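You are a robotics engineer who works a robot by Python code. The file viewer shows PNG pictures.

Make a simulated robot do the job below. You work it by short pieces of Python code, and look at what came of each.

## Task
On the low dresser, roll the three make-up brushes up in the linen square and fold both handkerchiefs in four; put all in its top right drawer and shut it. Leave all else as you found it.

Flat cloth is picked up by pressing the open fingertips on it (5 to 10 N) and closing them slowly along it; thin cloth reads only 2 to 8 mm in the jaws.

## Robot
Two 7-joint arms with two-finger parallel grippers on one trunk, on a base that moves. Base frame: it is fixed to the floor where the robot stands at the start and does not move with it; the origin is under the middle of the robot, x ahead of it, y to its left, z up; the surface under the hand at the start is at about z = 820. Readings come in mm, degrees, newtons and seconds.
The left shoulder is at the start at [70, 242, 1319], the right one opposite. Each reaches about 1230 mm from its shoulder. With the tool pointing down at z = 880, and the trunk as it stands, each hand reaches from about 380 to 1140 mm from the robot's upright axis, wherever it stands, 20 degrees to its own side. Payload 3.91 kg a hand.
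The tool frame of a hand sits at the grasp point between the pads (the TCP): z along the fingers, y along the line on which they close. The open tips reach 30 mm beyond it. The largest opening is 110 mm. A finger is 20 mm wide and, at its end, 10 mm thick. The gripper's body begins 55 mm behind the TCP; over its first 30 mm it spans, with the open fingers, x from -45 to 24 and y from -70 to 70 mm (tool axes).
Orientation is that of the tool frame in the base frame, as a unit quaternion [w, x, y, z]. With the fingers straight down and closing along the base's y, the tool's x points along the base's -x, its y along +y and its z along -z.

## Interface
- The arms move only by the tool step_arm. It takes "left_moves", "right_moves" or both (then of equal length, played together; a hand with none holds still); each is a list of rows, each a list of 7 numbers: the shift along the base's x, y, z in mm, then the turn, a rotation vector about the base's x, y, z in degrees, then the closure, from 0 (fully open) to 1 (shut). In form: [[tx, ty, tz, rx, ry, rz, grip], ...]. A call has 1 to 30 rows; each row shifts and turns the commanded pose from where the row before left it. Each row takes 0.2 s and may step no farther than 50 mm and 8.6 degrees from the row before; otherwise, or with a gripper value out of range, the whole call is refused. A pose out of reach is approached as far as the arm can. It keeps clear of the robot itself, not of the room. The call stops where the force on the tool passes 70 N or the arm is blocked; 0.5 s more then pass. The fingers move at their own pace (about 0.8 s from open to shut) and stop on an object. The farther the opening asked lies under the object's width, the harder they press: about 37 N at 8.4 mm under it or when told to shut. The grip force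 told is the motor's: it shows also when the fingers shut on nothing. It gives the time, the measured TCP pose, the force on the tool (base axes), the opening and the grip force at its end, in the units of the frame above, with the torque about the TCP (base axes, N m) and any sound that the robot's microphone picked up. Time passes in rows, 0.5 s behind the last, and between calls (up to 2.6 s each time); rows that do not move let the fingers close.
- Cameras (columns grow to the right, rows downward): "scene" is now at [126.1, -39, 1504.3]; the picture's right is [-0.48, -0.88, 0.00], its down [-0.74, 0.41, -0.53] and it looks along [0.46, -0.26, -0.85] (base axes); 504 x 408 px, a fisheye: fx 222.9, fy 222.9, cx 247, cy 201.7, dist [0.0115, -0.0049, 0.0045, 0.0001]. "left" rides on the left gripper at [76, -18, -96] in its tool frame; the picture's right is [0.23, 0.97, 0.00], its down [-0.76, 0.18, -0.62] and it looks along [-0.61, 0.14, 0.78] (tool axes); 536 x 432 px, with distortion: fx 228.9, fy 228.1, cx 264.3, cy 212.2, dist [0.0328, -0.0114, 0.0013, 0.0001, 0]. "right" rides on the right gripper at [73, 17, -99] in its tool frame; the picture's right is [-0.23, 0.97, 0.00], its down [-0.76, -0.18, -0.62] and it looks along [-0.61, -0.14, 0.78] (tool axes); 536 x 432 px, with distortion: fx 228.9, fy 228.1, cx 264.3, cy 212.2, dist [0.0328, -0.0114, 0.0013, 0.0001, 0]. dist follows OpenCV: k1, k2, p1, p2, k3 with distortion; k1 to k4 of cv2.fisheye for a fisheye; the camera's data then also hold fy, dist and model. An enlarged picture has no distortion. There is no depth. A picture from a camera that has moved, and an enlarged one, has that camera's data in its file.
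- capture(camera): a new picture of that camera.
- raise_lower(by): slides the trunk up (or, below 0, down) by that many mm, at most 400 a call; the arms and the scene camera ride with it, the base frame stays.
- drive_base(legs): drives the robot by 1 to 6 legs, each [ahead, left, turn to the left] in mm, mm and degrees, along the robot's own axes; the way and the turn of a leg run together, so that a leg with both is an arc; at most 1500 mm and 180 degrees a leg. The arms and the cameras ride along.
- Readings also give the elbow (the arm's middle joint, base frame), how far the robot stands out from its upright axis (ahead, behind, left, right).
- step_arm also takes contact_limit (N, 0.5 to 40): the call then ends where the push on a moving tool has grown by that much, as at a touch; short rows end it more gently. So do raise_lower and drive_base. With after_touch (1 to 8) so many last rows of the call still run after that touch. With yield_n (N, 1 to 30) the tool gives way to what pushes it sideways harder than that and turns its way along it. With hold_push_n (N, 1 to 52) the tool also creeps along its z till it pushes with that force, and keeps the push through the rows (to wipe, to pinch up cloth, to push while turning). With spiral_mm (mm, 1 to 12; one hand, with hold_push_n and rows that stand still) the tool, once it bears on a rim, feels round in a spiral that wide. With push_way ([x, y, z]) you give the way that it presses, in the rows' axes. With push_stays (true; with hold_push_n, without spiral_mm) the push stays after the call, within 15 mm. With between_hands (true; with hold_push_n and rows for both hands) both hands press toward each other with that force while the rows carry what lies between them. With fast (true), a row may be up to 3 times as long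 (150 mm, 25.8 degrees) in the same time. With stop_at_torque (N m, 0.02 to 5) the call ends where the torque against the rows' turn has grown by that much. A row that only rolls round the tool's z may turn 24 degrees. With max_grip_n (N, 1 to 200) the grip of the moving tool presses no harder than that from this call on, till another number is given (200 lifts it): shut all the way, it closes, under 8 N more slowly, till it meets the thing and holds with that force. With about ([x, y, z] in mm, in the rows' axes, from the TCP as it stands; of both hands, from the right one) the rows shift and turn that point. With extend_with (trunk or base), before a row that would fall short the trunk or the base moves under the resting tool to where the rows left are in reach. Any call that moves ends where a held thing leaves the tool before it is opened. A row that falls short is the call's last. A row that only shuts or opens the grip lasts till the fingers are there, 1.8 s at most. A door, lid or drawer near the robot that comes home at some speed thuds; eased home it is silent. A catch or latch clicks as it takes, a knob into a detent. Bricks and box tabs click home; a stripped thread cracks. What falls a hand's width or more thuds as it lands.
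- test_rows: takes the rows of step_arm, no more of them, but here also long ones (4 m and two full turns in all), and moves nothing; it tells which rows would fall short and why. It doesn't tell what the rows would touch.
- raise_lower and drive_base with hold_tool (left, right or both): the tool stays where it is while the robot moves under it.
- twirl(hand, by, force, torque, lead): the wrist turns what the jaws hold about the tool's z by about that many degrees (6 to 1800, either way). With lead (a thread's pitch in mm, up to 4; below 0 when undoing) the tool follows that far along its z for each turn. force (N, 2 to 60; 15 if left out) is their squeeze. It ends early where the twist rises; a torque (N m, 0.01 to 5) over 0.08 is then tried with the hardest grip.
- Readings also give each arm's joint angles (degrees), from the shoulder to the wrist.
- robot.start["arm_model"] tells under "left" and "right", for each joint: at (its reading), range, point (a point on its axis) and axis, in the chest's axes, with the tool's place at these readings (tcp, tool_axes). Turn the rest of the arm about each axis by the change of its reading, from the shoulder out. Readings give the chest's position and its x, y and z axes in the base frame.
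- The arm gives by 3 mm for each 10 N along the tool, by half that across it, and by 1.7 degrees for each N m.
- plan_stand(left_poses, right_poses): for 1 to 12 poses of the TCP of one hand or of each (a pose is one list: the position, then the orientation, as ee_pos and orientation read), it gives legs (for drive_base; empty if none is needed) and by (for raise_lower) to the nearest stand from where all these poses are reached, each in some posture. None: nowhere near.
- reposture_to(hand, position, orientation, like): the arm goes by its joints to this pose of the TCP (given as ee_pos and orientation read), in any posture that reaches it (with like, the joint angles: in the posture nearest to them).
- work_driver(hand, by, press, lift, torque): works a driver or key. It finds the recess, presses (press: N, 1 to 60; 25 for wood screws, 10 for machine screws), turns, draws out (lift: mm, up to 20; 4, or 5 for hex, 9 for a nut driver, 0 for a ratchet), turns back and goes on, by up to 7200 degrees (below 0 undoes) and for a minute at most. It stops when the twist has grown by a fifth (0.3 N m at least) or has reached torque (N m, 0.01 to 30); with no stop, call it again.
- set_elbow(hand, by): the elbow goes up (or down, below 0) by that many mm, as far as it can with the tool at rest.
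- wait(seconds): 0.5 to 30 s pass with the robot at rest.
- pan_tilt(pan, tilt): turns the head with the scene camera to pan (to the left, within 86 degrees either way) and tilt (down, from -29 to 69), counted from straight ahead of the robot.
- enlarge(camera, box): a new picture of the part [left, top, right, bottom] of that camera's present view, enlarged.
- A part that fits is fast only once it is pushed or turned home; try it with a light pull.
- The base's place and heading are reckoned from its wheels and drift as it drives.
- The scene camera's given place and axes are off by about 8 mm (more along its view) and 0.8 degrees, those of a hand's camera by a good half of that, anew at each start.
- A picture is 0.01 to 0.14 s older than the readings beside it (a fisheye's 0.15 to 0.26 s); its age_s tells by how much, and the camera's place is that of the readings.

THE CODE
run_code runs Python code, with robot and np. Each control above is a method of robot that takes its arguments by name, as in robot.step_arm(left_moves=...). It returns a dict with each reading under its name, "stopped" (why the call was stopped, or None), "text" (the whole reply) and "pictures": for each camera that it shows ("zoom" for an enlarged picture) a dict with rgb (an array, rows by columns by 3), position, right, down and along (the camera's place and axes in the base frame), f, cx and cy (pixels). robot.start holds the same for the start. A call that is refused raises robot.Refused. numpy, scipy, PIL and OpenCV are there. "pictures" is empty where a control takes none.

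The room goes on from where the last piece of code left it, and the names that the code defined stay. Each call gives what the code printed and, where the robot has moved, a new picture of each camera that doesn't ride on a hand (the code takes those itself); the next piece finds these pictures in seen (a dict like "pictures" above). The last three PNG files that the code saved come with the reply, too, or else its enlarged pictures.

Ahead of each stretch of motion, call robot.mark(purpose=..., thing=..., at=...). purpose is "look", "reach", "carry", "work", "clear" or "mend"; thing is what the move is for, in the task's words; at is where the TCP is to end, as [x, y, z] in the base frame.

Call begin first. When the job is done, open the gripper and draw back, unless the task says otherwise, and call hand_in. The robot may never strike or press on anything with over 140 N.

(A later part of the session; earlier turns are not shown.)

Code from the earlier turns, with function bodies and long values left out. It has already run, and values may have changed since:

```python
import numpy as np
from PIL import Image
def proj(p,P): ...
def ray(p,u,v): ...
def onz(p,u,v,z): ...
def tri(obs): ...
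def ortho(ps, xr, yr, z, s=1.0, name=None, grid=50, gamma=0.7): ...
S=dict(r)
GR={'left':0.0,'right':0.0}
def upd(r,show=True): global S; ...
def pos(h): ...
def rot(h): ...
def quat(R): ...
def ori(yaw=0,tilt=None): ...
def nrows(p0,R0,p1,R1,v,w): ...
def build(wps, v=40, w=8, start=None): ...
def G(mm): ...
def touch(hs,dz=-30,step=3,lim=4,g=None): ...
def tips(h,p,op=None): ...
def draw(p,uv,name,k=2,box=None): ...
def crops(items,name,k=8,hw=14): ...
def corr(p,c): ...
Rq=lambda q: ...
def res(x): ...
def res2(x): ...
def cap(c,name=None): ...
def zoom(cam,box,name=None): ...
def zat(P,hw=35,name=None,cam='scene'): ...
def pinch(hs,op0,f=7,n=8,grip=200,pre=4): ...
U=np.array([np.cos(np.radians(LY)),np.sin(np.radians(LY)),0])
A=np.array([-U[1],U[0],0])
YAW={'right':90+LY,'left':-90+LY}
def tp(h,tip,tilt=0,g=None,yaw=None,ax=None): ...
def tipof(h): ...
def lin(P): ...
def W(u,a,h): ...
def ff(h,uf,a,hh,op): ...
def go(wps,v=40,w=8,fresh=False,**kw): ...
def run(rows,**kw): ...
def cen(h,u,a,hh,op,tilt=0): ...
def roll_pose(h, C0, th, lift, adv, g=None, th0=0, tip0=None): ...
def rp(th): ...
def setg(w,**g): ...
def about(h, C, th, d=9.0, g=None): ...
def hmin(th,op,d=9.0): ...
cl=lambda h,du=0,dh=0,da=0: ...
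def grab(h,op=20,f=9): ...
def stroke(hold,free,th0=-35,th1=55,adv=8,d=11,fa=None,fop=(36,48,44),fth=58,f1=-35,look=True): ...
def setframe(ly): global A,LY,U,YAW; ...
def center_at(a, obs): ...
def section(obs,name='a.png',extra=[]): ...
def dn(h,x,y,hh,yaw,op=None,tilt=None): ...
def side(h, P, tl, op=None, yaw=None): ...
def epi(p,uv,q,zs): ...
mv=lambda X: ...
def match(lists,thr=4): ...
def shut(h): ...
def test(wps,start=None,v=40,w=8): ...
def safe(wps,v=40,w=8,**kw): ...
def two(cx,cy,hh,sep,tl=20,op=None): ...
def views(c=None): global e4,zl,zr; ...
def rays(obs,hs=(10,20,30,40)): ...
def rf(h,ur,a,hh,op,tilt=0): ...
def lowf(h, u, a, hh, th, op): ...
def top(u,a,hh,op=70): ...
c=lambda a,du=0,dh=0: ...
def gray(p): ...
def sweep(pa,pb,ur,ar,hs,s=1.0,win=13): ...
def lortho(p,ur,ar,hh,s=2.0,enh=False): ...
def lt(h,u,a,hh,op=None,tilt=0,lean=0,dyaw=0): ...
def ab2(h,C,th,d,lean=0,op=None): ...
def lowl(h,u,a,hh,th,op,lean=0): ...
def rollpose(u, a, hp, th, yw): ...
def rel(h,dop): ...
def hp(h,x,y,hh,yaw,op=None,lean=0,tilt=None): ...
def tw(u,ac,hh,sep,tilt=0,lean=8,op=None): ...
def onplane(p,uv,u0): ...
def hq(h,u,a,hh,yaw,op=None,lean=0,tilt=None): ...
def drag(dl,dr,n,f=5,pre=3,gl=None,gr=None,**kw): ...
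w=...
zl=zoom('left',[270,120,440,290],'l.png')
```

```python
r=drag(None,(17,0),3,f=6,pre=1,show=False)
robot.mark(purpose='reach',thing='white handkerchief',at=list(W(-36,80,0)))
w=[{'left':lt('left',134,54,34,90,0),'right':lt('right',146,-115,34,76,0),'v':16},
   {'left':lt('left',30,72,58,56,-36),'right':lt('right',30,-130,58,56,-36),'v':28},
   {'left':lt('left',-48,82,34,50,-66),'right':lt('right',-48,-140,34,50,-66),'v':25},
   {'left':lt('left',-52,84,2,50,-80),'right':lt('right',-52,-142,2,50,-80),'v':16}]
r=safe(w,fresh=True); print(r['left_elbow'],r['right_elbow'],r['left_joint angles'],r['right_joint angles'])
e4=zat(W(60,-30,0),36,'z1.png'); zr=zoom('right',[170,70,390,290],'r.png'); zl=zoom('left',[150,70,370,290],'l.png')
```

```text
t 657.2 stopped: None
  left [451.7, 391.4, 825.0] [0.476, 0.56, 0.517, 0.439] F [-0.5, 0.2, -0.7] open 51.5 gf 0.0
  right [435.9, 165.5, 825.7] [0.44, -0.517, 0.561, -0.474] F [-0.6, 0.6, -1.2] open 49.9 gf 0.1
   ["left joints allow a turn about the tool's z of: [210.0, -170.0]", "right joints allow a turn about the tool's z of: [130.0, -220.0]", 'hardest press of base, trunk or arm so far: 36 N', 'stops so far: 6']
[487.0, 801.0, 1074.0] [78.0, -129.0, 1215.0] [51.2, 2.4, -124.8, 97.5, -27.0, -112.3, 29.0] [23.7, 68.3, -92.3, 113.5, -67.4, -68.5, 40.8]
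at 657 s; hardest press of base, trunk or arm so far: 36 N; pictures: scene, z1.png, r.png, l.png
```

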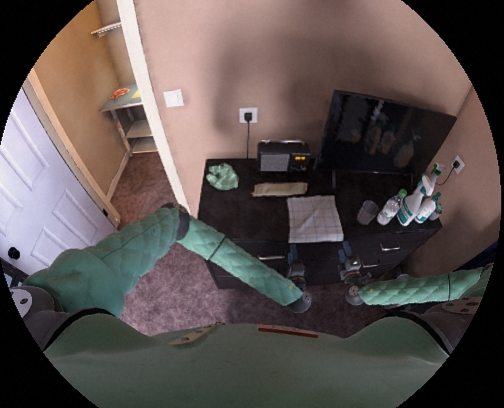

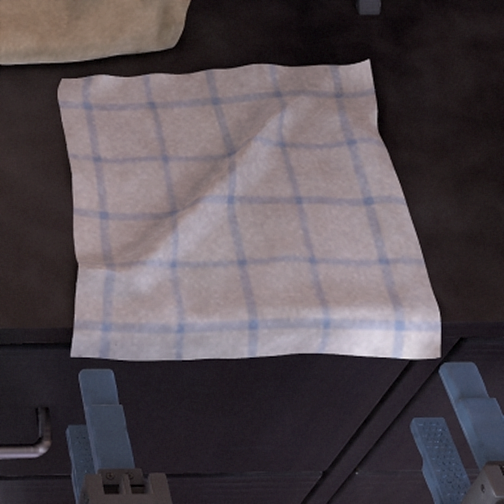

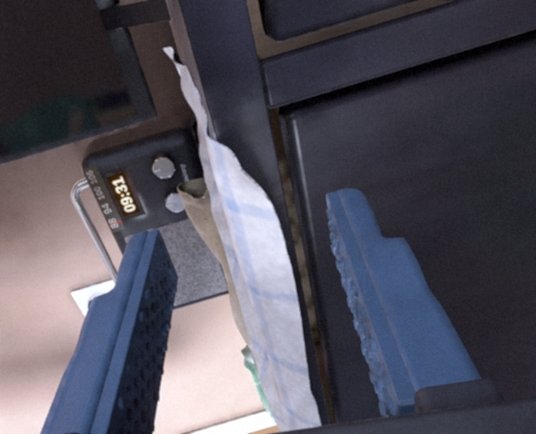

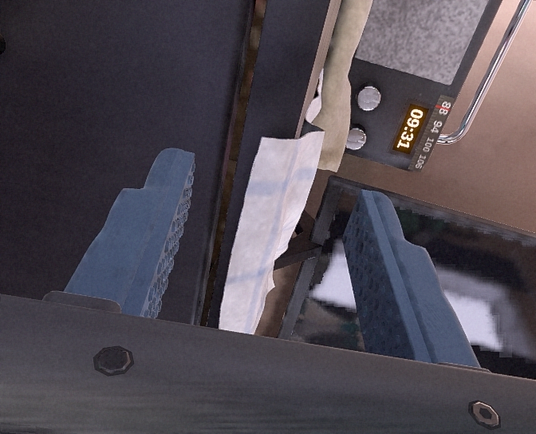

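```python
for n,ob in dict(L=[(e4,71,357),(zl,260,137)],R=[(e4,440,358),(zr,266,190)],R2=[(e4,440,358),(zr,240,160)],Ledge=[(e4,74,329),(zl,300,139)],Redge=[(e4,441,322),(zr,212,138)]).items():
    X,e=tri(ob); print(n,lin(X).round(1),np.round(e,1))
print([lin(onz(e4,*uv,820)).round(1) for uv in[(20,328),(480,322)]],[lin(onz(e4,*uv,821)).round(1) for uv in[(58,80),(370,59)]])
z2=zoom('right',[235,115,305,185],'r.png')
```

```text
L [-15.5  89.2 -11.9] [1.6 1.6]
R [ -22.9 -144.6  -10.1] [5.2 5.2]
R2 [ -19.1 -150.5   -8.1] [1.7 1.7]
Ledge [-2.7 88.   2.8] [1.5 1.5]
Redge [   2.5 -154.    -0.7] [0.8 0.8]
[array([  0.4, 124.1,   0. ]), array([   1.4, -178.4,    0. ])] [array([206.1,  74.6,   1. ]), array([ 223.4, -163.2,    1. ])]
at 657 s; hardest press of base, trunk or arm so far: 36 N; pictures: r.png
```

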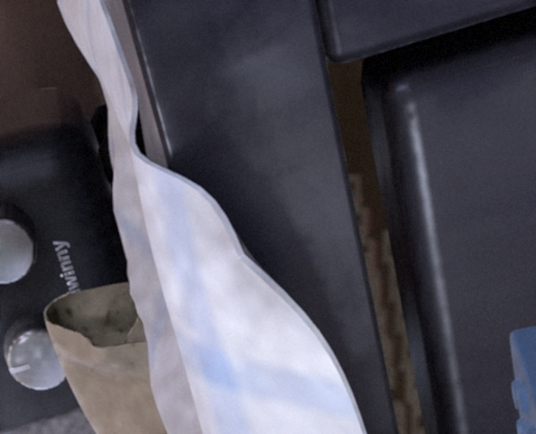

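```python
w=[{'left':lt('left',-26,78,-2,46,-81),'right':lt('right',-26,-139,-2,46,-81),'v':14}]
r=safe(w,show=False)
r=go([{'left':lt('left',-3.5,78,-2,44,-81),'right':lt('right',-3.5,-139,-2,44,-81),'v':5}],contact_limit=3,show=False); print(r['stopped'],lin(tipof('left')),lin(tipof('right')))
r=go([{'left':lt('left',-4.5,78,-1.5,0,-81),'right':lt('right',-4.5,-139,-1.5,0,-81),'n':5},{'left':(None,None,None),'right':(None,None,None),'n':2}],max_grip_n=200)
e4=zat(W(60,-30,0),36,'z1.png'); zr=zoom('right',[200,110,340,250],'r.png'); zl=zoom('left',[190,100,330,240],'l.png')
```

```text
None [-5.  77.2 -5.1] [  -3.1 -139.3   -3.7]
t 672.1 stopped: None
  left [497.9, 379.6, 821.0] [0.479, 0.556, 0.514, 0.443] F [-1.1, 0.6, 0.3] open 2.0 gf 13.0
  right [483.3, 163.5, 824.5] [0.448, -0.51, 0.552, -0.484] F [-2.2, -0.2, 8.7] open 2.0 gf 21.4
   ["left joints allow a turn about the tool's z of: [230.0, -170.0]", "right joints allow a turn about the tool's z of: [130.0, -220.0]", 'hardest press of base, trunk or arm so far: 36 N', 'stops so far: 6']
at 672 s; hardest press of base, trunk or arm so far: 36 N; pictures: scene, z1.png, r.png, l.png
```

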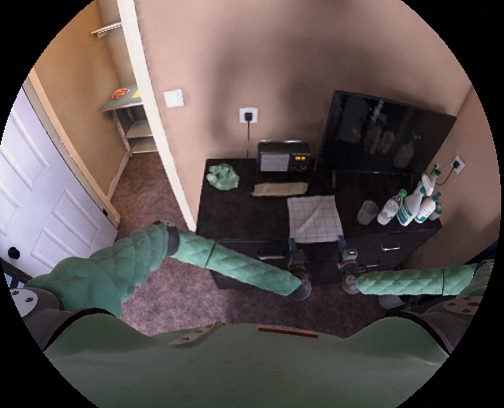

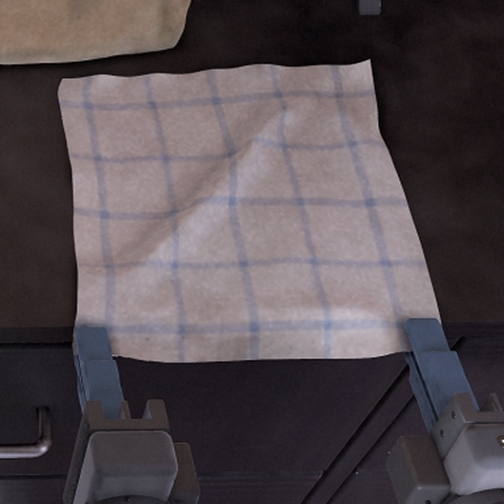

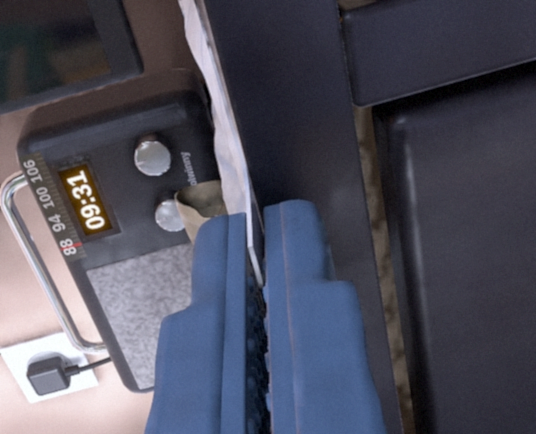

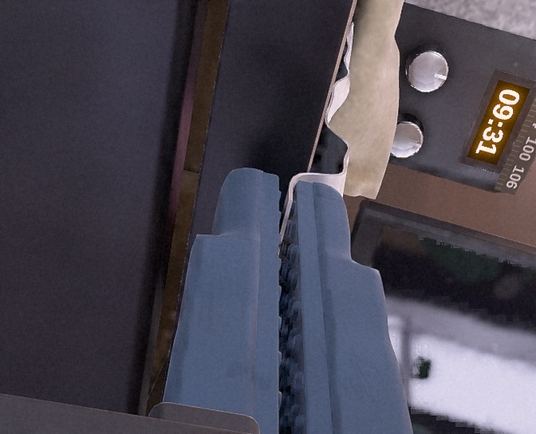

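```python
SEP=218
robot.mark(purpose='work',thing='white handkerchief',at=list(W(0,99,275)))
w=[dict(tw(-8,-30,18,217,-76,0),v=12),dict(tw(-12,-22,110,SEP,-48,0),v=30),dict(tw(-14,-10,250,SEP,-12,0),v=32)]
r=safe(w,fresh=True); e4=zat(W(0,-10,140),52,'z1.png'); pr=cap('right','r.png'); pl=cap('left','l.png')
```

```text
t 675.6 stopped: None
  left [517.7, 400.0, 1097.6] [0.078, 0.73, 0.676, 0.07] F [0.1, 0.2, -0.6] open 2.0 gf 12.6
  right [498.9, 183.6, 1094.8] [0.066, -0.676, 0.731, -0.071] F [-0.2, -0.7, 0.0] open 2.0 gf 21.7
   ["left joints allow a turn about the tool's z of: [190.0, -170.0]", "right joints allow a turn about the tool's z of: [200.0, -140.0]", 'hardest press of base, trunk or arm so far: 36 N', 'stops so far: 6']
at 676 s; hardest press of base, trunk or arm so far: 36 N; pictures: scene, z1.png, r.png, l.png
```

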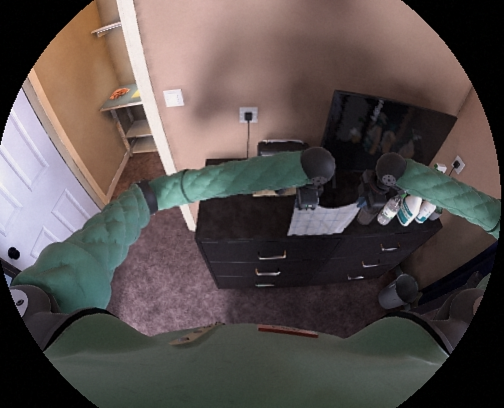

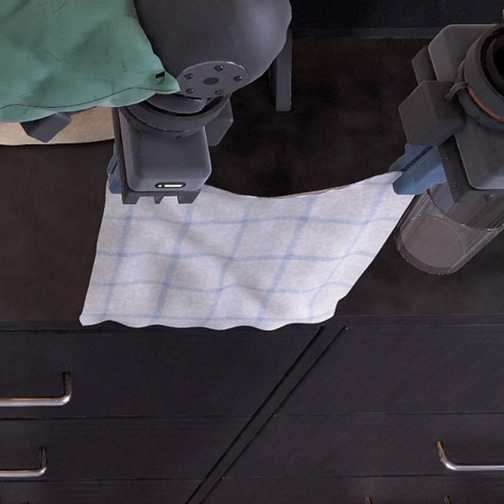

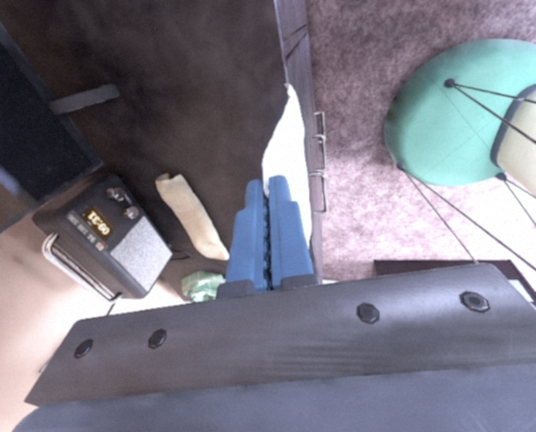

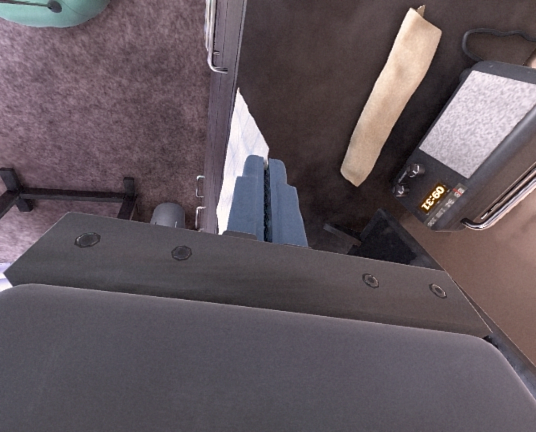

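```python
r=go([dict(tw(-20,-10,232,232,-10,0),v=3)],contact_limit=1.2,show=False); d=lin(tipof('left'))-lin(tipof('right')); print(r['stopped'],d)
SEP=d[1]-1.5
w=[dict(tw(-24,-10,135,SEP,-4,0),v=28),dict(tw(10,-10,84,SEP,0,0),v=22),dict(tw(90,-10,52,SEP,2,0),v=22),dict(tw(206,-10,58,SEP,0,0),v=22)]
r=safe(w,fresh=True); e4=zat(W(90,-10,0),36,'z1.png'); pr=cap('right','r.png'); pl=cap('left','l.png')
```

```text
stopped in row 5 (right hand): the force on the tool changed by as much as was asked; the commanded pose now lies on the row's line, as far along as the tool got [  2.3 223.4   2.4]
t 682.2 stopped: None
  left [741.3, 385.2, 908.8] [-0.001, 0.734, 0.679, -0.002] F [-0.1, -0.4, -0.4] open 2.0 gf 12.7
  right [723.8, 163.3, 907.9] [-0.002, -0.679, 0.734, -0.002] F [0.1, -0.2, 0.3] open 2.0 gf 20.7
   ["left joints allow a turn about the tool's z of: [150.0, -220.0]", "right joints allow a turn about the tool's z of: [230.0, -120.0]", 'hardest press of base, trunk or arm so far: 36 N', 'stops so far: 6']
at 682 s; hardest press of base, trunk or arm so far: 36 N; pictures: scene, z1.png, r.png, l.png
```

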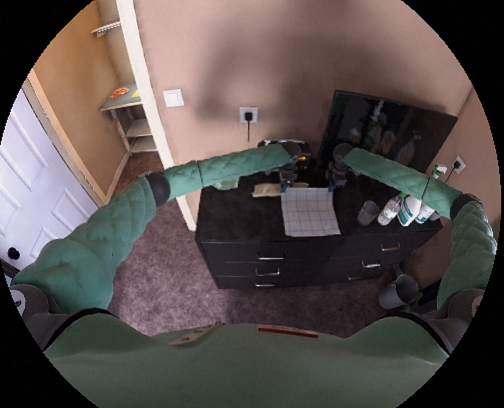

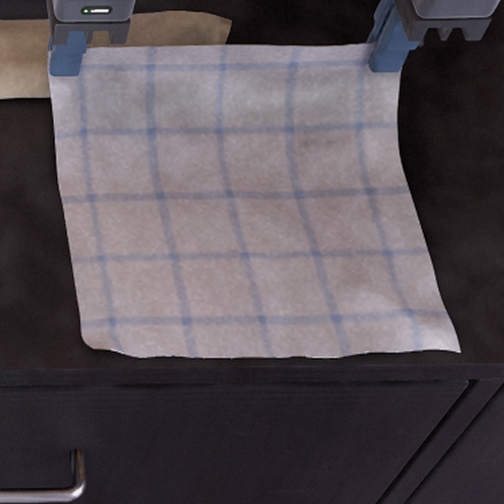

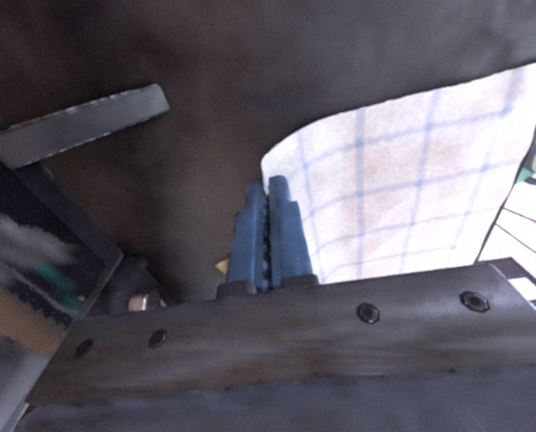

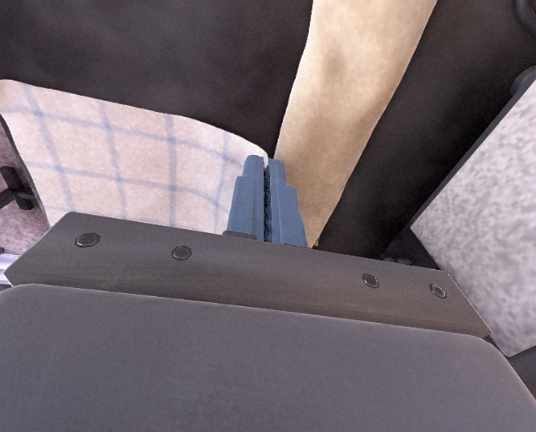

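```python
z2=zat(W(20,90,0),9,'z2.png'); zl=zoom('left',[0,60,120,240],'l.png')
im=lortho(e4,(-20,200),(-160,140),1.5,2.4); Image.fromarray(im).save('a.png')
```

```text
at 682 s; hardest press of base, trunk or arm so far: 36 N; pictures: z2.png, l.png, a.png
```

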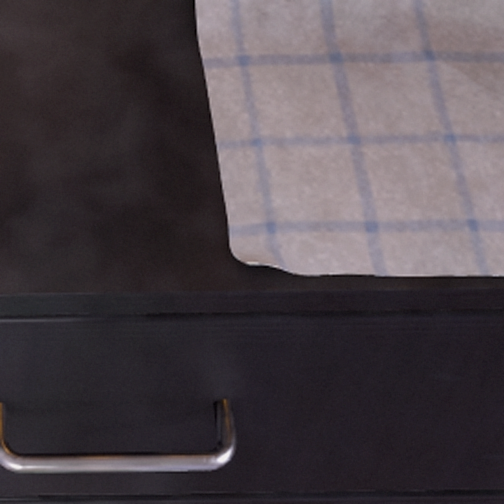

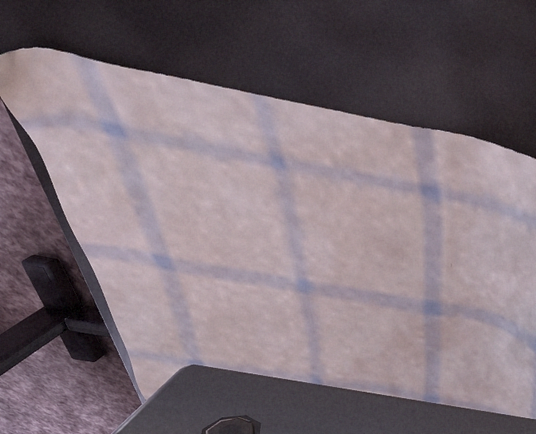

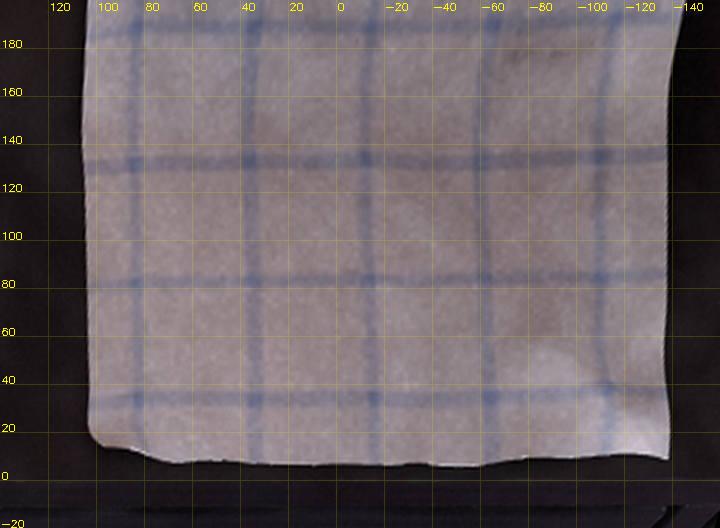

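```python
w=[dict(tw(172,-12,78,SEP,-12,0),v=16),dict(tw(126,-15,80,SEP,-28,0),v=16),dict(tw(82,-17,62,SEP,-45,0),v=16),dict(tw(52,-17,38,SEP,-58,0),v=14),dict(tw(36,-17,22,SEP,-66,0),v=10)]
r=safe(w,w=6); e4=zat(W(70,-15,0),33,'z1.png'); pr=cap('right','r.png'); pl=cap('left','l.png')
```

```text
t 686.8 stopped: None
  left [543.6, 393.5, 855.6] [0.401, 0.617, 0.569, 0.368] F [-0.3, -0.1, -0.4] open 2.0 gf 12.8
  right [525.6, 171.6, 854.9] [0.366, -0.568, 0.619, -0.4] F [-0.5, 0.6, -0.9] open 2.0 gf 21.2
   ["left joints allow a turn about the tool's z of: [230.0, -200.0]", "right joints allow a turn about the tool's z of: [290.0, -220.0]", 'hardest press of base, trunk or arm so far: 36 N', 'stops so far: 6']
at 687 s; hardest press of base, trunk or arm so far: 36 N; pictures: scene, z1.png, r.png, l.png
```

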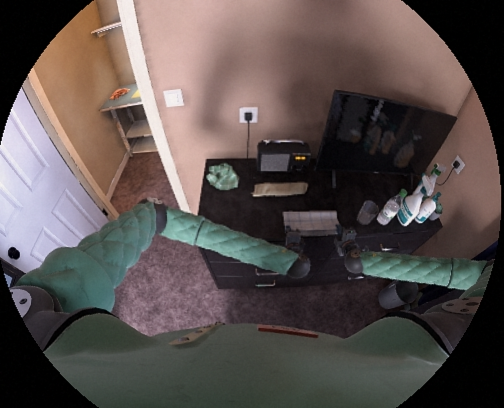

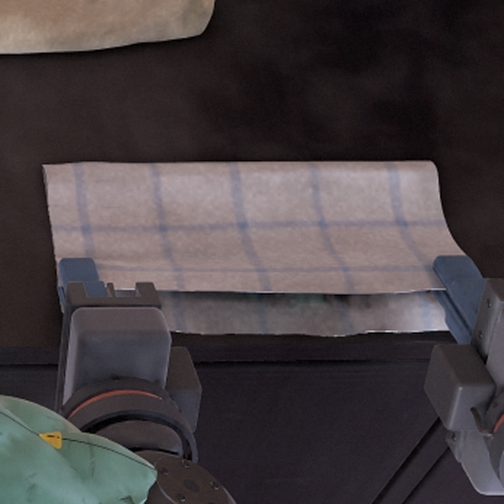

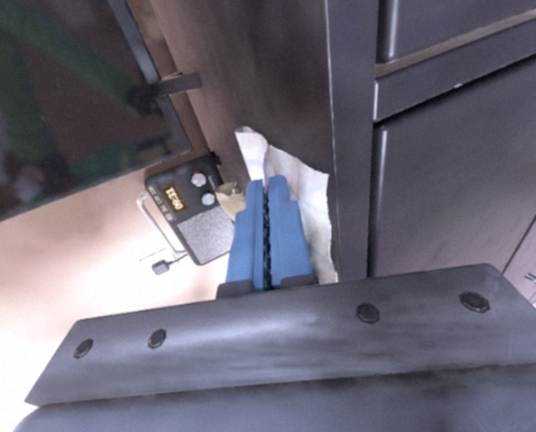

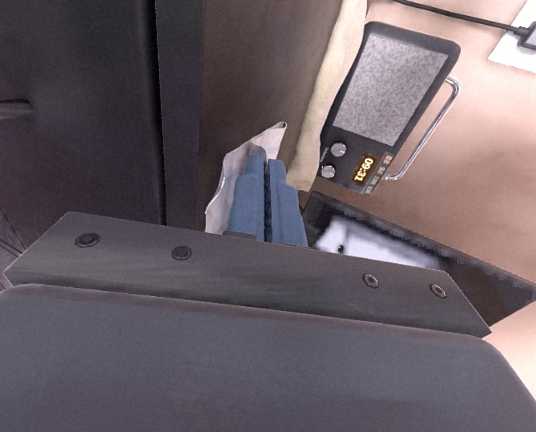

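```python
print('foot',[lin(onz(e4,*uv,821.5)).round() for uv in[(175,333),(300,335),(440,330)]],'top',[lin(onz(e4,*uv,849)).round() for uv in[(120,291),(280,293),(435,290)]],'fold',[lin(onz(e4,*uv,830)).round() for uv in[(45,163),(432,161)]])
w=[dict(tw(28,-17,13,SEP,-70,0),v=6)]
t=np.radians(70); op=16
w.append(dict(tw(28+op/2*np.cos(t),-17,13+op/2*np.sin(t),SEP,-70,0,op),n=3))
w.append(dict(tw(-8,-17,21,SEP,-70,0,20),v=12))
w.append(dict(tw(-20,-17,60,SEP,-55,0,10),v=20))
r=safe(w); e4=zat(W(70,-15,0),33,'z1.png')
im=lortho(e4,(-20,160),(-160,140),3,2.4); Image.fromarray(im).save('a.png'); pl=cap('left','l.png')
```

```text
foot [array([ 7., 37.,  2.]), array([  5., -36.,   2.]), array([   7., -120.,    2.])] top [array([20., 73., 29.]), array([ 18., -20.,  29.]), array([  19., -111.,   29.])] fold [array([124., 103.,  10.]), array([ 123., -143.,   10.])]
t 690.0 stopped: None
  left [490.3, 397.9, 898.9] [0.339, 0.653, 0.6, 0.313] F [-0.5, 0.1, -0.8] open 9.8 gf 0.1
  right [472.6, 176.0, 898.1] [0.308, -0.601, 0.654, -0.34] F [0.1, -0.4, -0.9] open 9.8 gf 0.0
   ["left joints allow a turn about the tool's z of: [240.0, -210.0]", "right joints allow a turn about the tool's z of: [280.0, -190.0]", 'hardest press of base, trunk or arm so far: 36 N', 'stops so far: 6']
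at 690 s; hardest press of base, trunk or arm so far: 36 N; pictures: scene, z1.png, a.png, l.png
```

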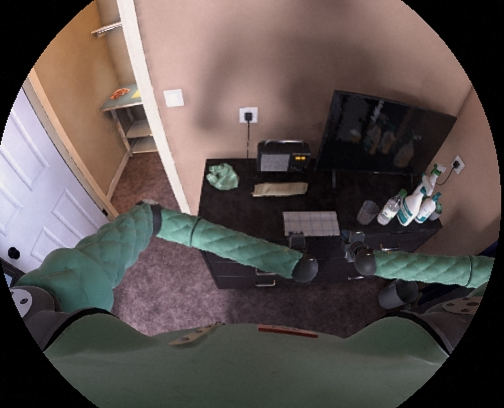

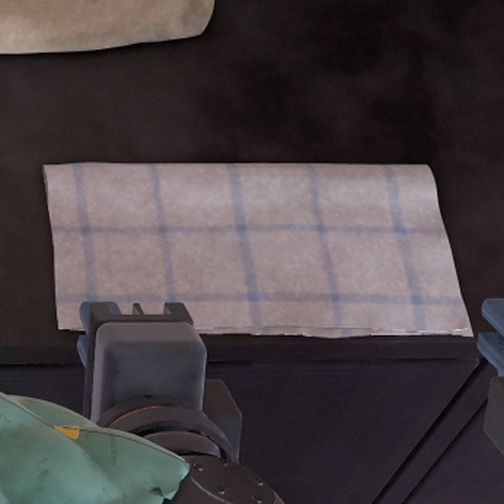

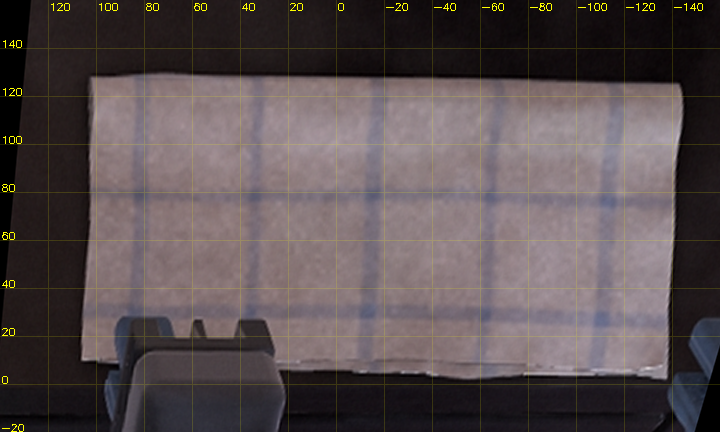

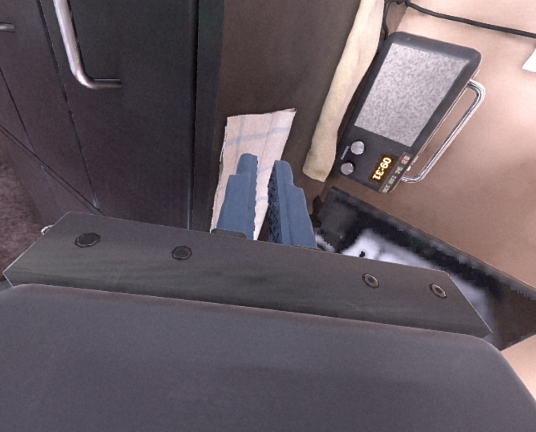

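```python
for ac in(-65,-40):
    for ln in(8,):
        w=[dict(tw(-40,ac,0,100,-81,ln,44)),dict(tw(-4,ac,-2,100,-81,ln)),dict(tw(-14,ac,250,100,-12,ln)),dict(tw(206,ac,58,100,0,ln)),dict(tw(28,ac,13,100,-70,ln))]
        print(ac,ln,test(w,v=1e4,w=90))
print(S['left_joint angles'],S['right_joint angles'],S['left_elbow'])
```

```text
-65 8 True
-40 8 True
[51.1, 11.5, -106.1, 110.9, -7.1, -101.6, 15.1] [24.4, 75.0, -77.9, 127.2, -23.9, -53.0, 10.7] [498.0, 881.0, 1085.0]
at 690 s; hardest press of base, trunk or arm so far: 36 N; pictures: scene
```

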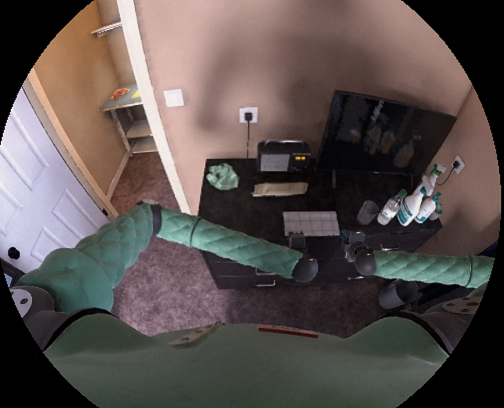

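```python
robot.mark(purpose='work',thing='white handkerchief',at=list(W(100,-65,31)))
w=[{'right':hq('right',25,-80,62,130,60,0,A*-20),'left':lt('left',-45,100,50,30,-62,4),'v':25},{'right':hq('right',66.5,-17.5,26,180,104),'left':lt('left',-62,100,34,44,-70,8),'v':25},{'right':hq('right',66.5,-17.5,4.5,180,104),'v':10}]
r=safe(w,show=False)
n=14; s=np.linspace(0,1,n+1); uu=33.5*np.minimum(1,s*2.2); aa=-47.5*np.minimum(1,s*1.6); th=-89.2*s**1.25
rows=[[0,0,0,0,0,0,GR['right']]]*3+[[*(U*(uu[i+1]-uu[i])+A*(aa[i+1]-aa[i]))[:2].astype(float),0,0,0,float(th[i+1]-th[i]),GR['right']] for i in range(n)]
print(max(abs(x[5]) for x in rows))
r=run({'right':rows},hold_push_n=7); print(lin(tipof('right')))
e4=zat(W(90,-60,0),36,'z1.png'); pr=cap('right','r.png'); pl=cap('left','l.png')
```

```text
7.891864890620283
t 697.5 stopped: None
  left [446.2, 411.8, 865.4] [0.46, 0.629, 0.524, 0.345] F [-0.6, 0.5, -0.6] open 43.7 gf 0.1
  right [623.0, 227.5, 851.6] [-0.001, -0.686, 0.728, -0.001] F [-0.2, -1.0, 6.7] open 103.7 gf 0.0
   ["right joints allow a turn about the tool's z of: [270.0, -130.0]", 'hardest press of base, trunk or arm so far: 36 N', 'stops so far: 6']
[100.4 -64.9   1.6]
at 698 s; hardest press of base, trunk or arm so far: 36 N; pictures: scene, z1.png, r.png, l.png
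```

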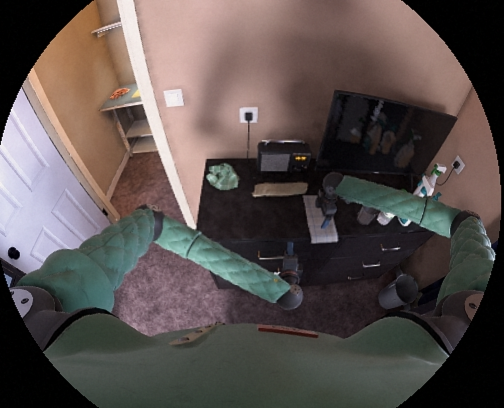

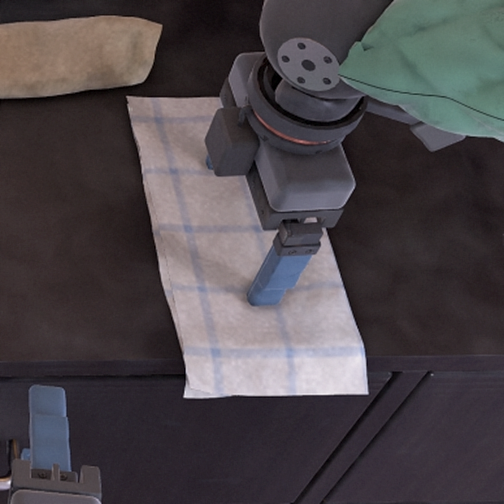

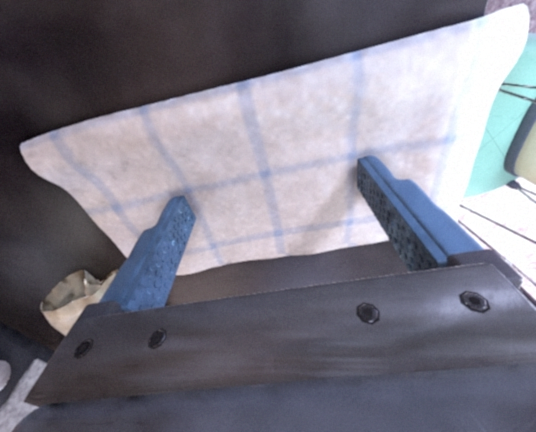

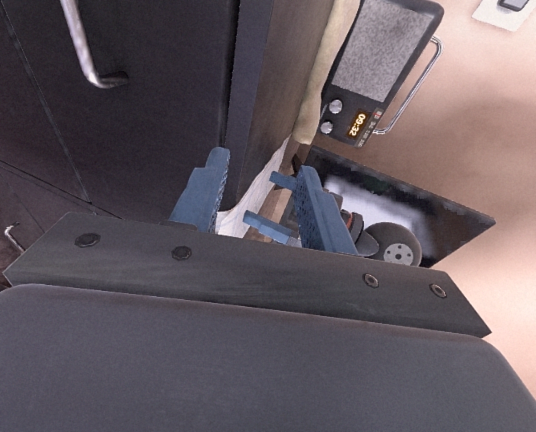

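```python
print([lin(onz(e4,*uv,815)).round() for uv in[(184,397),(368,394)]],[lin(onz(e4,*uv,822)).round() for uv in[(183,358),(364,352),(127,97)]])
robot.mark(purpose='reach',thing='white handkerchief',at=list(W(-34,-115,3)))
w=[{'right':lt('right',100,-66,26,100,0,0),'left':lt('left',-58,85,26,44,-73,8),'v':14},
   {'right':lt('right',25,-100,52,60,-38,5),'left':lt('left',-50,40,10,44,-78,8),'v':26},
   {'right':lt('right',-42,-117,30,46,-68,8),'left':lt('left',-44,0,0,44,-80,8),'v':24},
   {'right':lt('right',-42,-117,-2,44,-80,8),'left':lt('left',-42,-15,-2,44,-80,8),'v':14}]
r=safe(w,fresh=True); print(r['left_joint angles'],r['left_elbow'])
e4=zat(W(70,-65,0),36,'z1.png'); zr=zoom('right',[200,90,360,250],'r.png'); zl=zoom('left',[180,90,340,250],'l.png')
```

```text
[array([-25.,  -1.,  -5.]), array([ -24., -121.,   -5.])] [array([-0., -3.,  2.]), array([   3., -124.,    2.]), array([221.,  -3.,   2.])]
t 700.8 stopped: None
  left [456.1, 294.5, 822.9] [0.504, 0.591, 0.488, 0.398] F [-0.3, 0.4, -0.7] open 43.7 gf 0.1
  right [446.2, 184.3, 820.7] [-0.478, 0.55, -0.533, 0.431] F [-0.2, 0.5, -1.1] open 45.6 gf 0.1
   ["left joints allow a turn about the tool's z of: [130.0, -170.0]", "right joints allow a turn about the tool's z of: [130.0, -210.0]", 'hardest press of base, trunk or arm so far: 36 N', 'stops so far: 6']
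[47.0, -1.7, -118.3, 90.2, -32.0, -100.5, 23.2] [457.0, 763.0, 1048.0]
at 701 s; hardest press of base, trunk or arm so far: 36 N; pictures: scene, z1.png, r.png, l.png
```

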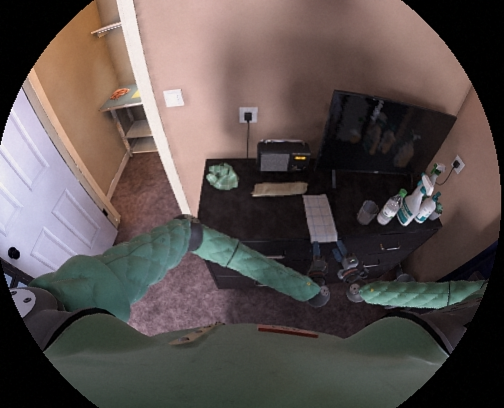

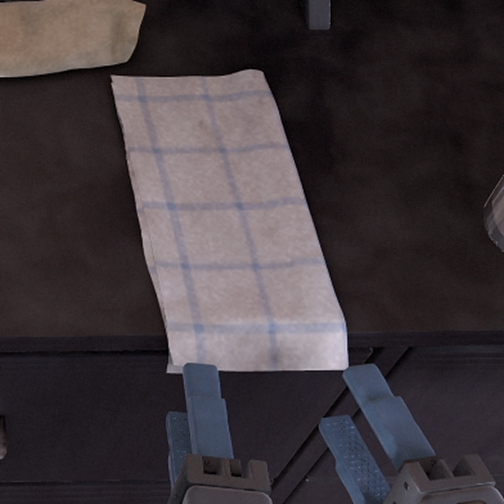

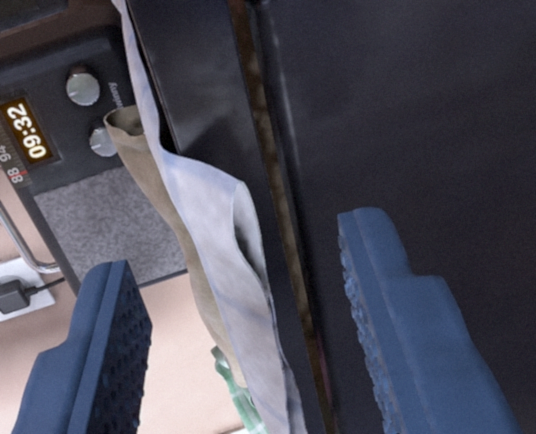

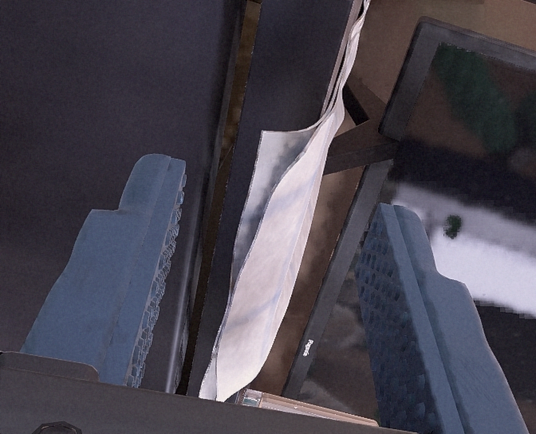

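```python
for n,ob in dict(L=[(e4,166,372),(zl,261,131)],Lt=[(e4,175,365),(zl,276,183)],R=[(e4,348,369),(zr,244,183)]).items():
    X,e=tri(ob); print(n,lin(X).round(1),np.round(e,1))
w=[{'left':lt('left',-22,-15,-2,44,-81,8),'right':lt('right',-22,-114,-2,44,-81,8),'v':12}]
r=safe(w,show=False)
r=go([{'left':lt('left',-6,-15,-2,42,-81,8),'right':lt('right',-6,-114,-2,42,-81,8),'v':5}],contact_limit=3,show=False); print(r['stopped'],lin(tipof('left')),lin(tipof('right')))
r=go([{'left':lt('left',-6.5,-15,0.5,0,-81,8),'right':lt('right',-6.5,-114,0.5,0,-81,8),'n':5},{'left':(None,None,None),'right':(None,None,None),'n':2}],max_grip_n=200)
e4=zat(W(60,-65,0),30,'z1.png'); zr=zoom('right',[200,110,340,250],'r.png'); zl=zoom('left',[190,100,330,240],'l.png')
```

```text
L [-21.7  -4.5 -12. ] [2.1 2.1]
Lt [-22.4 -12.3  -4.9] [6. 6.]
R [ -19.5 -124.3  -14. ] [0.7 0.7]
None [ -5.6 -14.8  -2.5] [  -7.  -114.5   -4.5]
t 714.8 stopped: None
  left [492.3, 292.0, 826.0] [0.513, 0.584, 0.483, 0.404] F [0.3, 0.5, 4.4] open 2.3 gf 19.5
  right [482.3, 184.8, 824.7] [-0.481, 0.547, -0.526, 0.439] F [-0.6, 1.3, 4.4] open 2.3 gf 27.4
   ["left joints allow a turn about the tool's z of: [220.0, -170.0]", "right joints allow a turn about the tool's z of: [130.0, -220.0]", 'hardest press of base, trunk or arm so far: 36 N', 'stops so far: 6']
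at 715 s; hardest press of base, trunk or arm so far: 36 N; pictures: scene, z1.png, r.png, l.png
```

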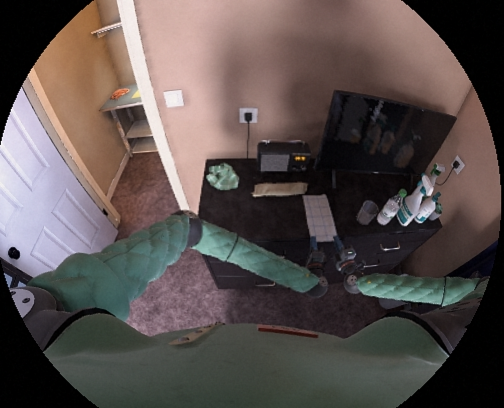

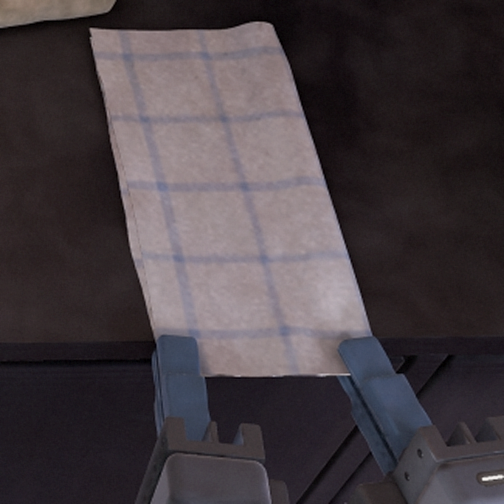

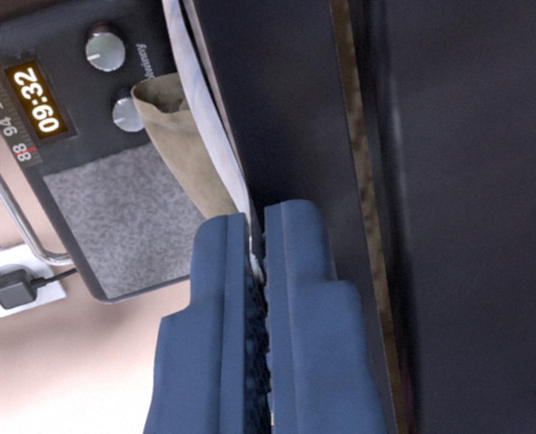

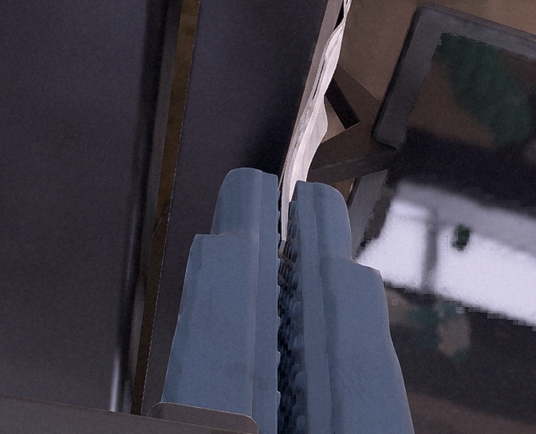

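```python
SEP=100; AC=-64.5
robot.mark(purpose='work',thing='white handkerchief',at=list(W(182,-15,88)))
w=[dict(tw(-10,AC,20,SEP,-76,8),v=12),dict(tw(-16,AC,110,SEP,-48,8),v=30),dict(tw(-22,AC,244,SEP,-12,8),v=32),dict(tw(-26,AC,232,SEP,-10,8),n=2)]
r=safe(w,fresh=True,show=False); e4=zat(W(-10,AC,130),45,'z2.png')
print(r['stopped']); pl=cap('left','l.png'); pr=cap('right','r.png')
```

```text
None
at 718 s; hardest press of base, trunk or arm so far: 36 N; pictures: scene, z2.png, l.png, r.png
```

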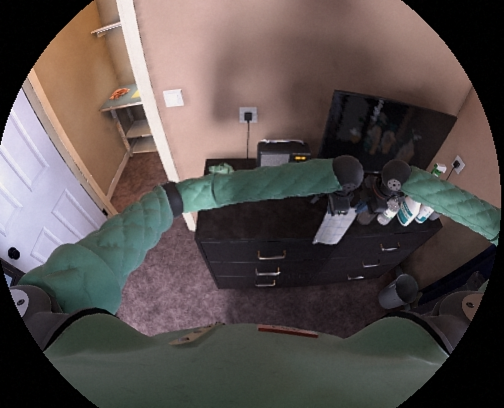

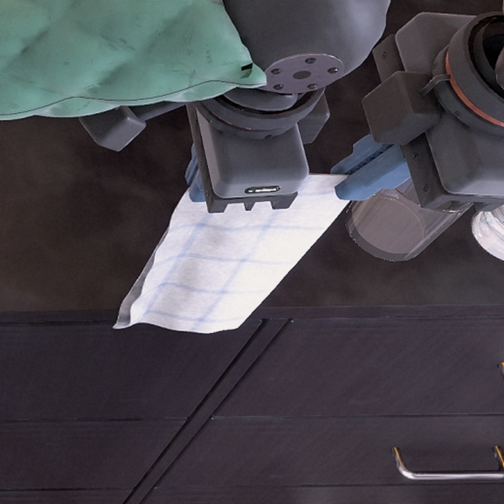

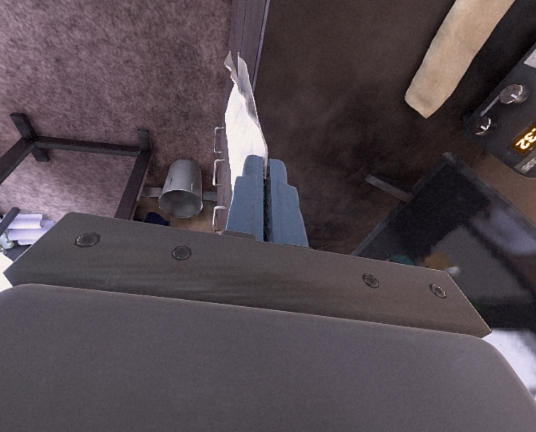

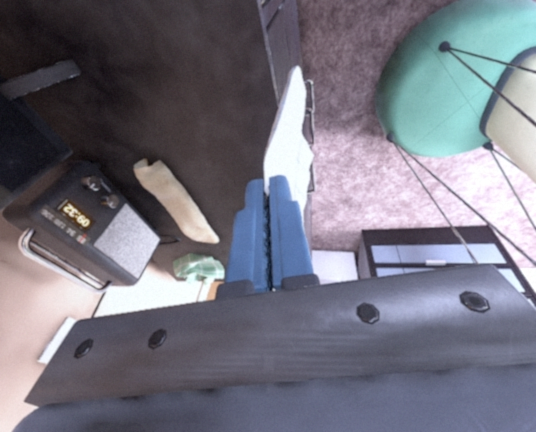

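```python
w=[dict(tw(-24,AC,150,SEP,-5,8),v=28),dict(tw(12,AC,92,SEP,0,8),v=22),dict(tw(90,AC,55,SEP,2,8),v=22),dict(tw(180,AC,58,SEP,0,8),v=22)]
r=safe(w); e4=zat(W(70,AC,0),30,'z1.png'); pr=cap('right','r.png'); pl=cap('left','l.png')
im=lortho(e4,(-40,160),(-160,40),2,2.4); Image.fromarray(im).save('a.png')
```

```text
t 722.3 stopped: None
  left [706.7, 275.3, 905.7] [0.045, 0.733, 0.676, -0.053] F [-0.1, -0.4, -0.2] open 2.3 gf 18.8
  right [698.4, 167.0, 904.6] [0.048, -0.677, 0.733, 0.047] F [0.2, -0.6, 0.7] open 2.3 gf 26.6
   ["left joints allow a turn about the tool's z of: [150.0, -190.0]", "right joints allow a turn about the tool's z of: [230.0, -110.0]", 'hardest press of base, trunk or arm so far: 36 N', 'stops so far: 6']
at 723 s; hardest press of base, trunk or arm so far: 36 N; pictures: scene, r.png, l.png, a.png
```

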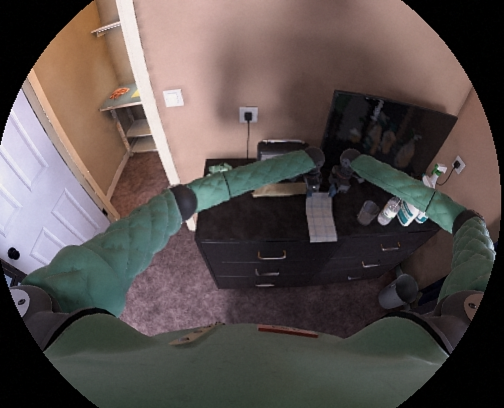

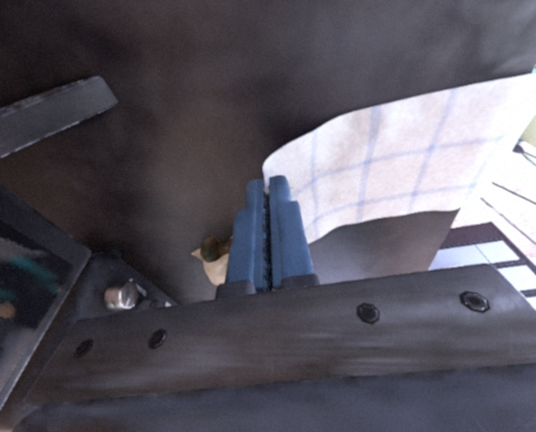

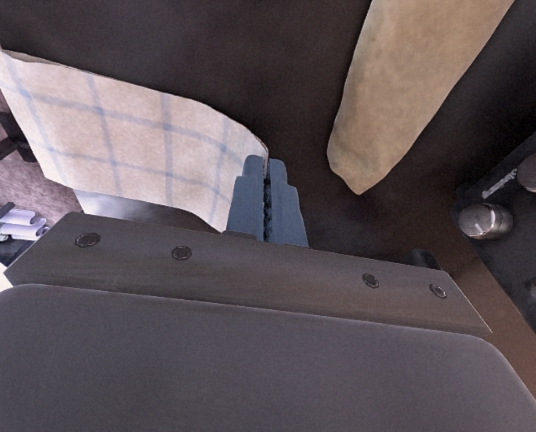

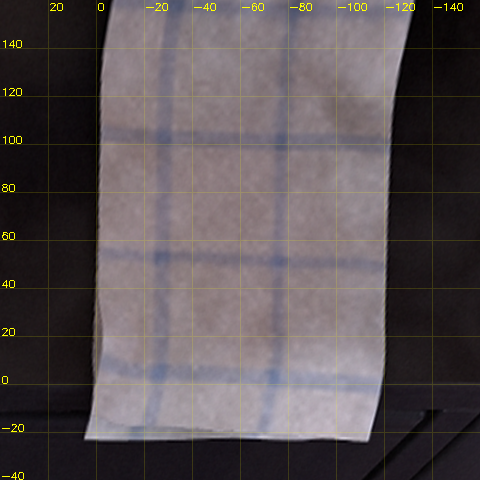

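```python
w=[dict(tw(148,-63,78,SEP,-12,8),v=16),dict(tw(102,-62,80,SEP,-28,8),v=16),dict(tw(56,-61,62,SEP,-45,8),v=16),dict(tw(22,-60.5,36,SEP,-60,8),v=14),dict(tw(-2,-60.5,13,SEP,-72,8),v=8)]
t=np.radians(72); op=16
w.append(dict(tw(-2+op/2*np.cos(t),-60.5,13+op/2*np.sin(t),SEP,-72,8,op),n=3))
r=safe(w,w=6,show=False); print(r['stopped'],r['left_force'],r['right_force'])
robot.mark(purpose='clear',thing='white handkerchief',at=list(W(-60,40,80)))
r=safe([dict(tw(-36,-60.5,20,SEP,-72,8,20),v=12),{'left':lt('left',-45,60,60,30,-55,6),'right':lt('right',-48,-90,60,30,-55,6),'v':25}])
e4=zat(W(50,-60,0),22,'z1.png'); eg=zat([910,640,840],28,'z2.png')
```

```text
None [-0.5, 0.5, -0.7] [-0.4, 0.3, -1.2]
t 729.7 stopped: None
  left [463.1, 367.7, 895.9] [0.369, 0.669, 0.584, 0.276] F [-0.4, 0.4, -0.6] open 30.4 gf 0.1
  right [448.2, 211.7, 895.3] [0.347, -0.618, 0.636, -0.307] F [-0.1, -0.3, -1.2] open 30.4 gf 0.0
   ["left joints allow a turn about the tool's z of: [180.0, -210.0]", "right joints allow a turn about the tool's z of: [290.0, -190.0]", 'hardest press of base, trunk or arm so far: 36 N', 'stops so far: 6']
at 730 s; hardest press of base, trunk or arm so far: 36 N; pictures: scene, z1.png, z2.png
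```

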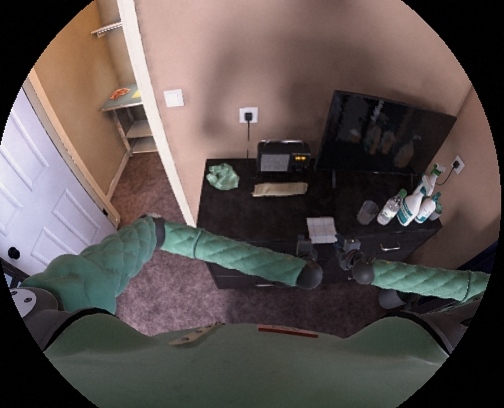

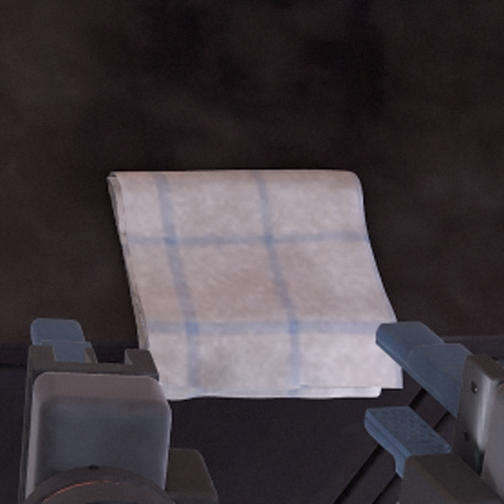

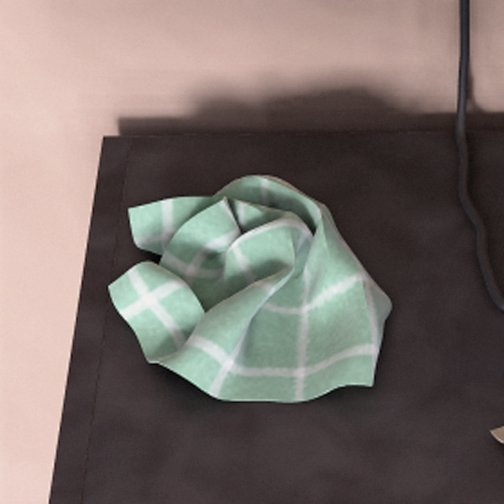

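```python
eg=zat([905,650,840],19,'z2.png')
for z in(821,840): print(z,[tuple(onz(eg,*uv,z)[:2].round().astype(int)) for uv in[(252,252)]])
Image.fromarray(ortho([eg],(780,1040),(530,780),830,s=2.6,name='o1.png',grid=20))
```

```text
821 [(np.int64(934), np.int64(657))]
840 [(np.int64(915), np.int64(656))]
at 730 s; hardest press of base, trunk or arm so far: 36 N; pictures: z2.png, o1.png
```

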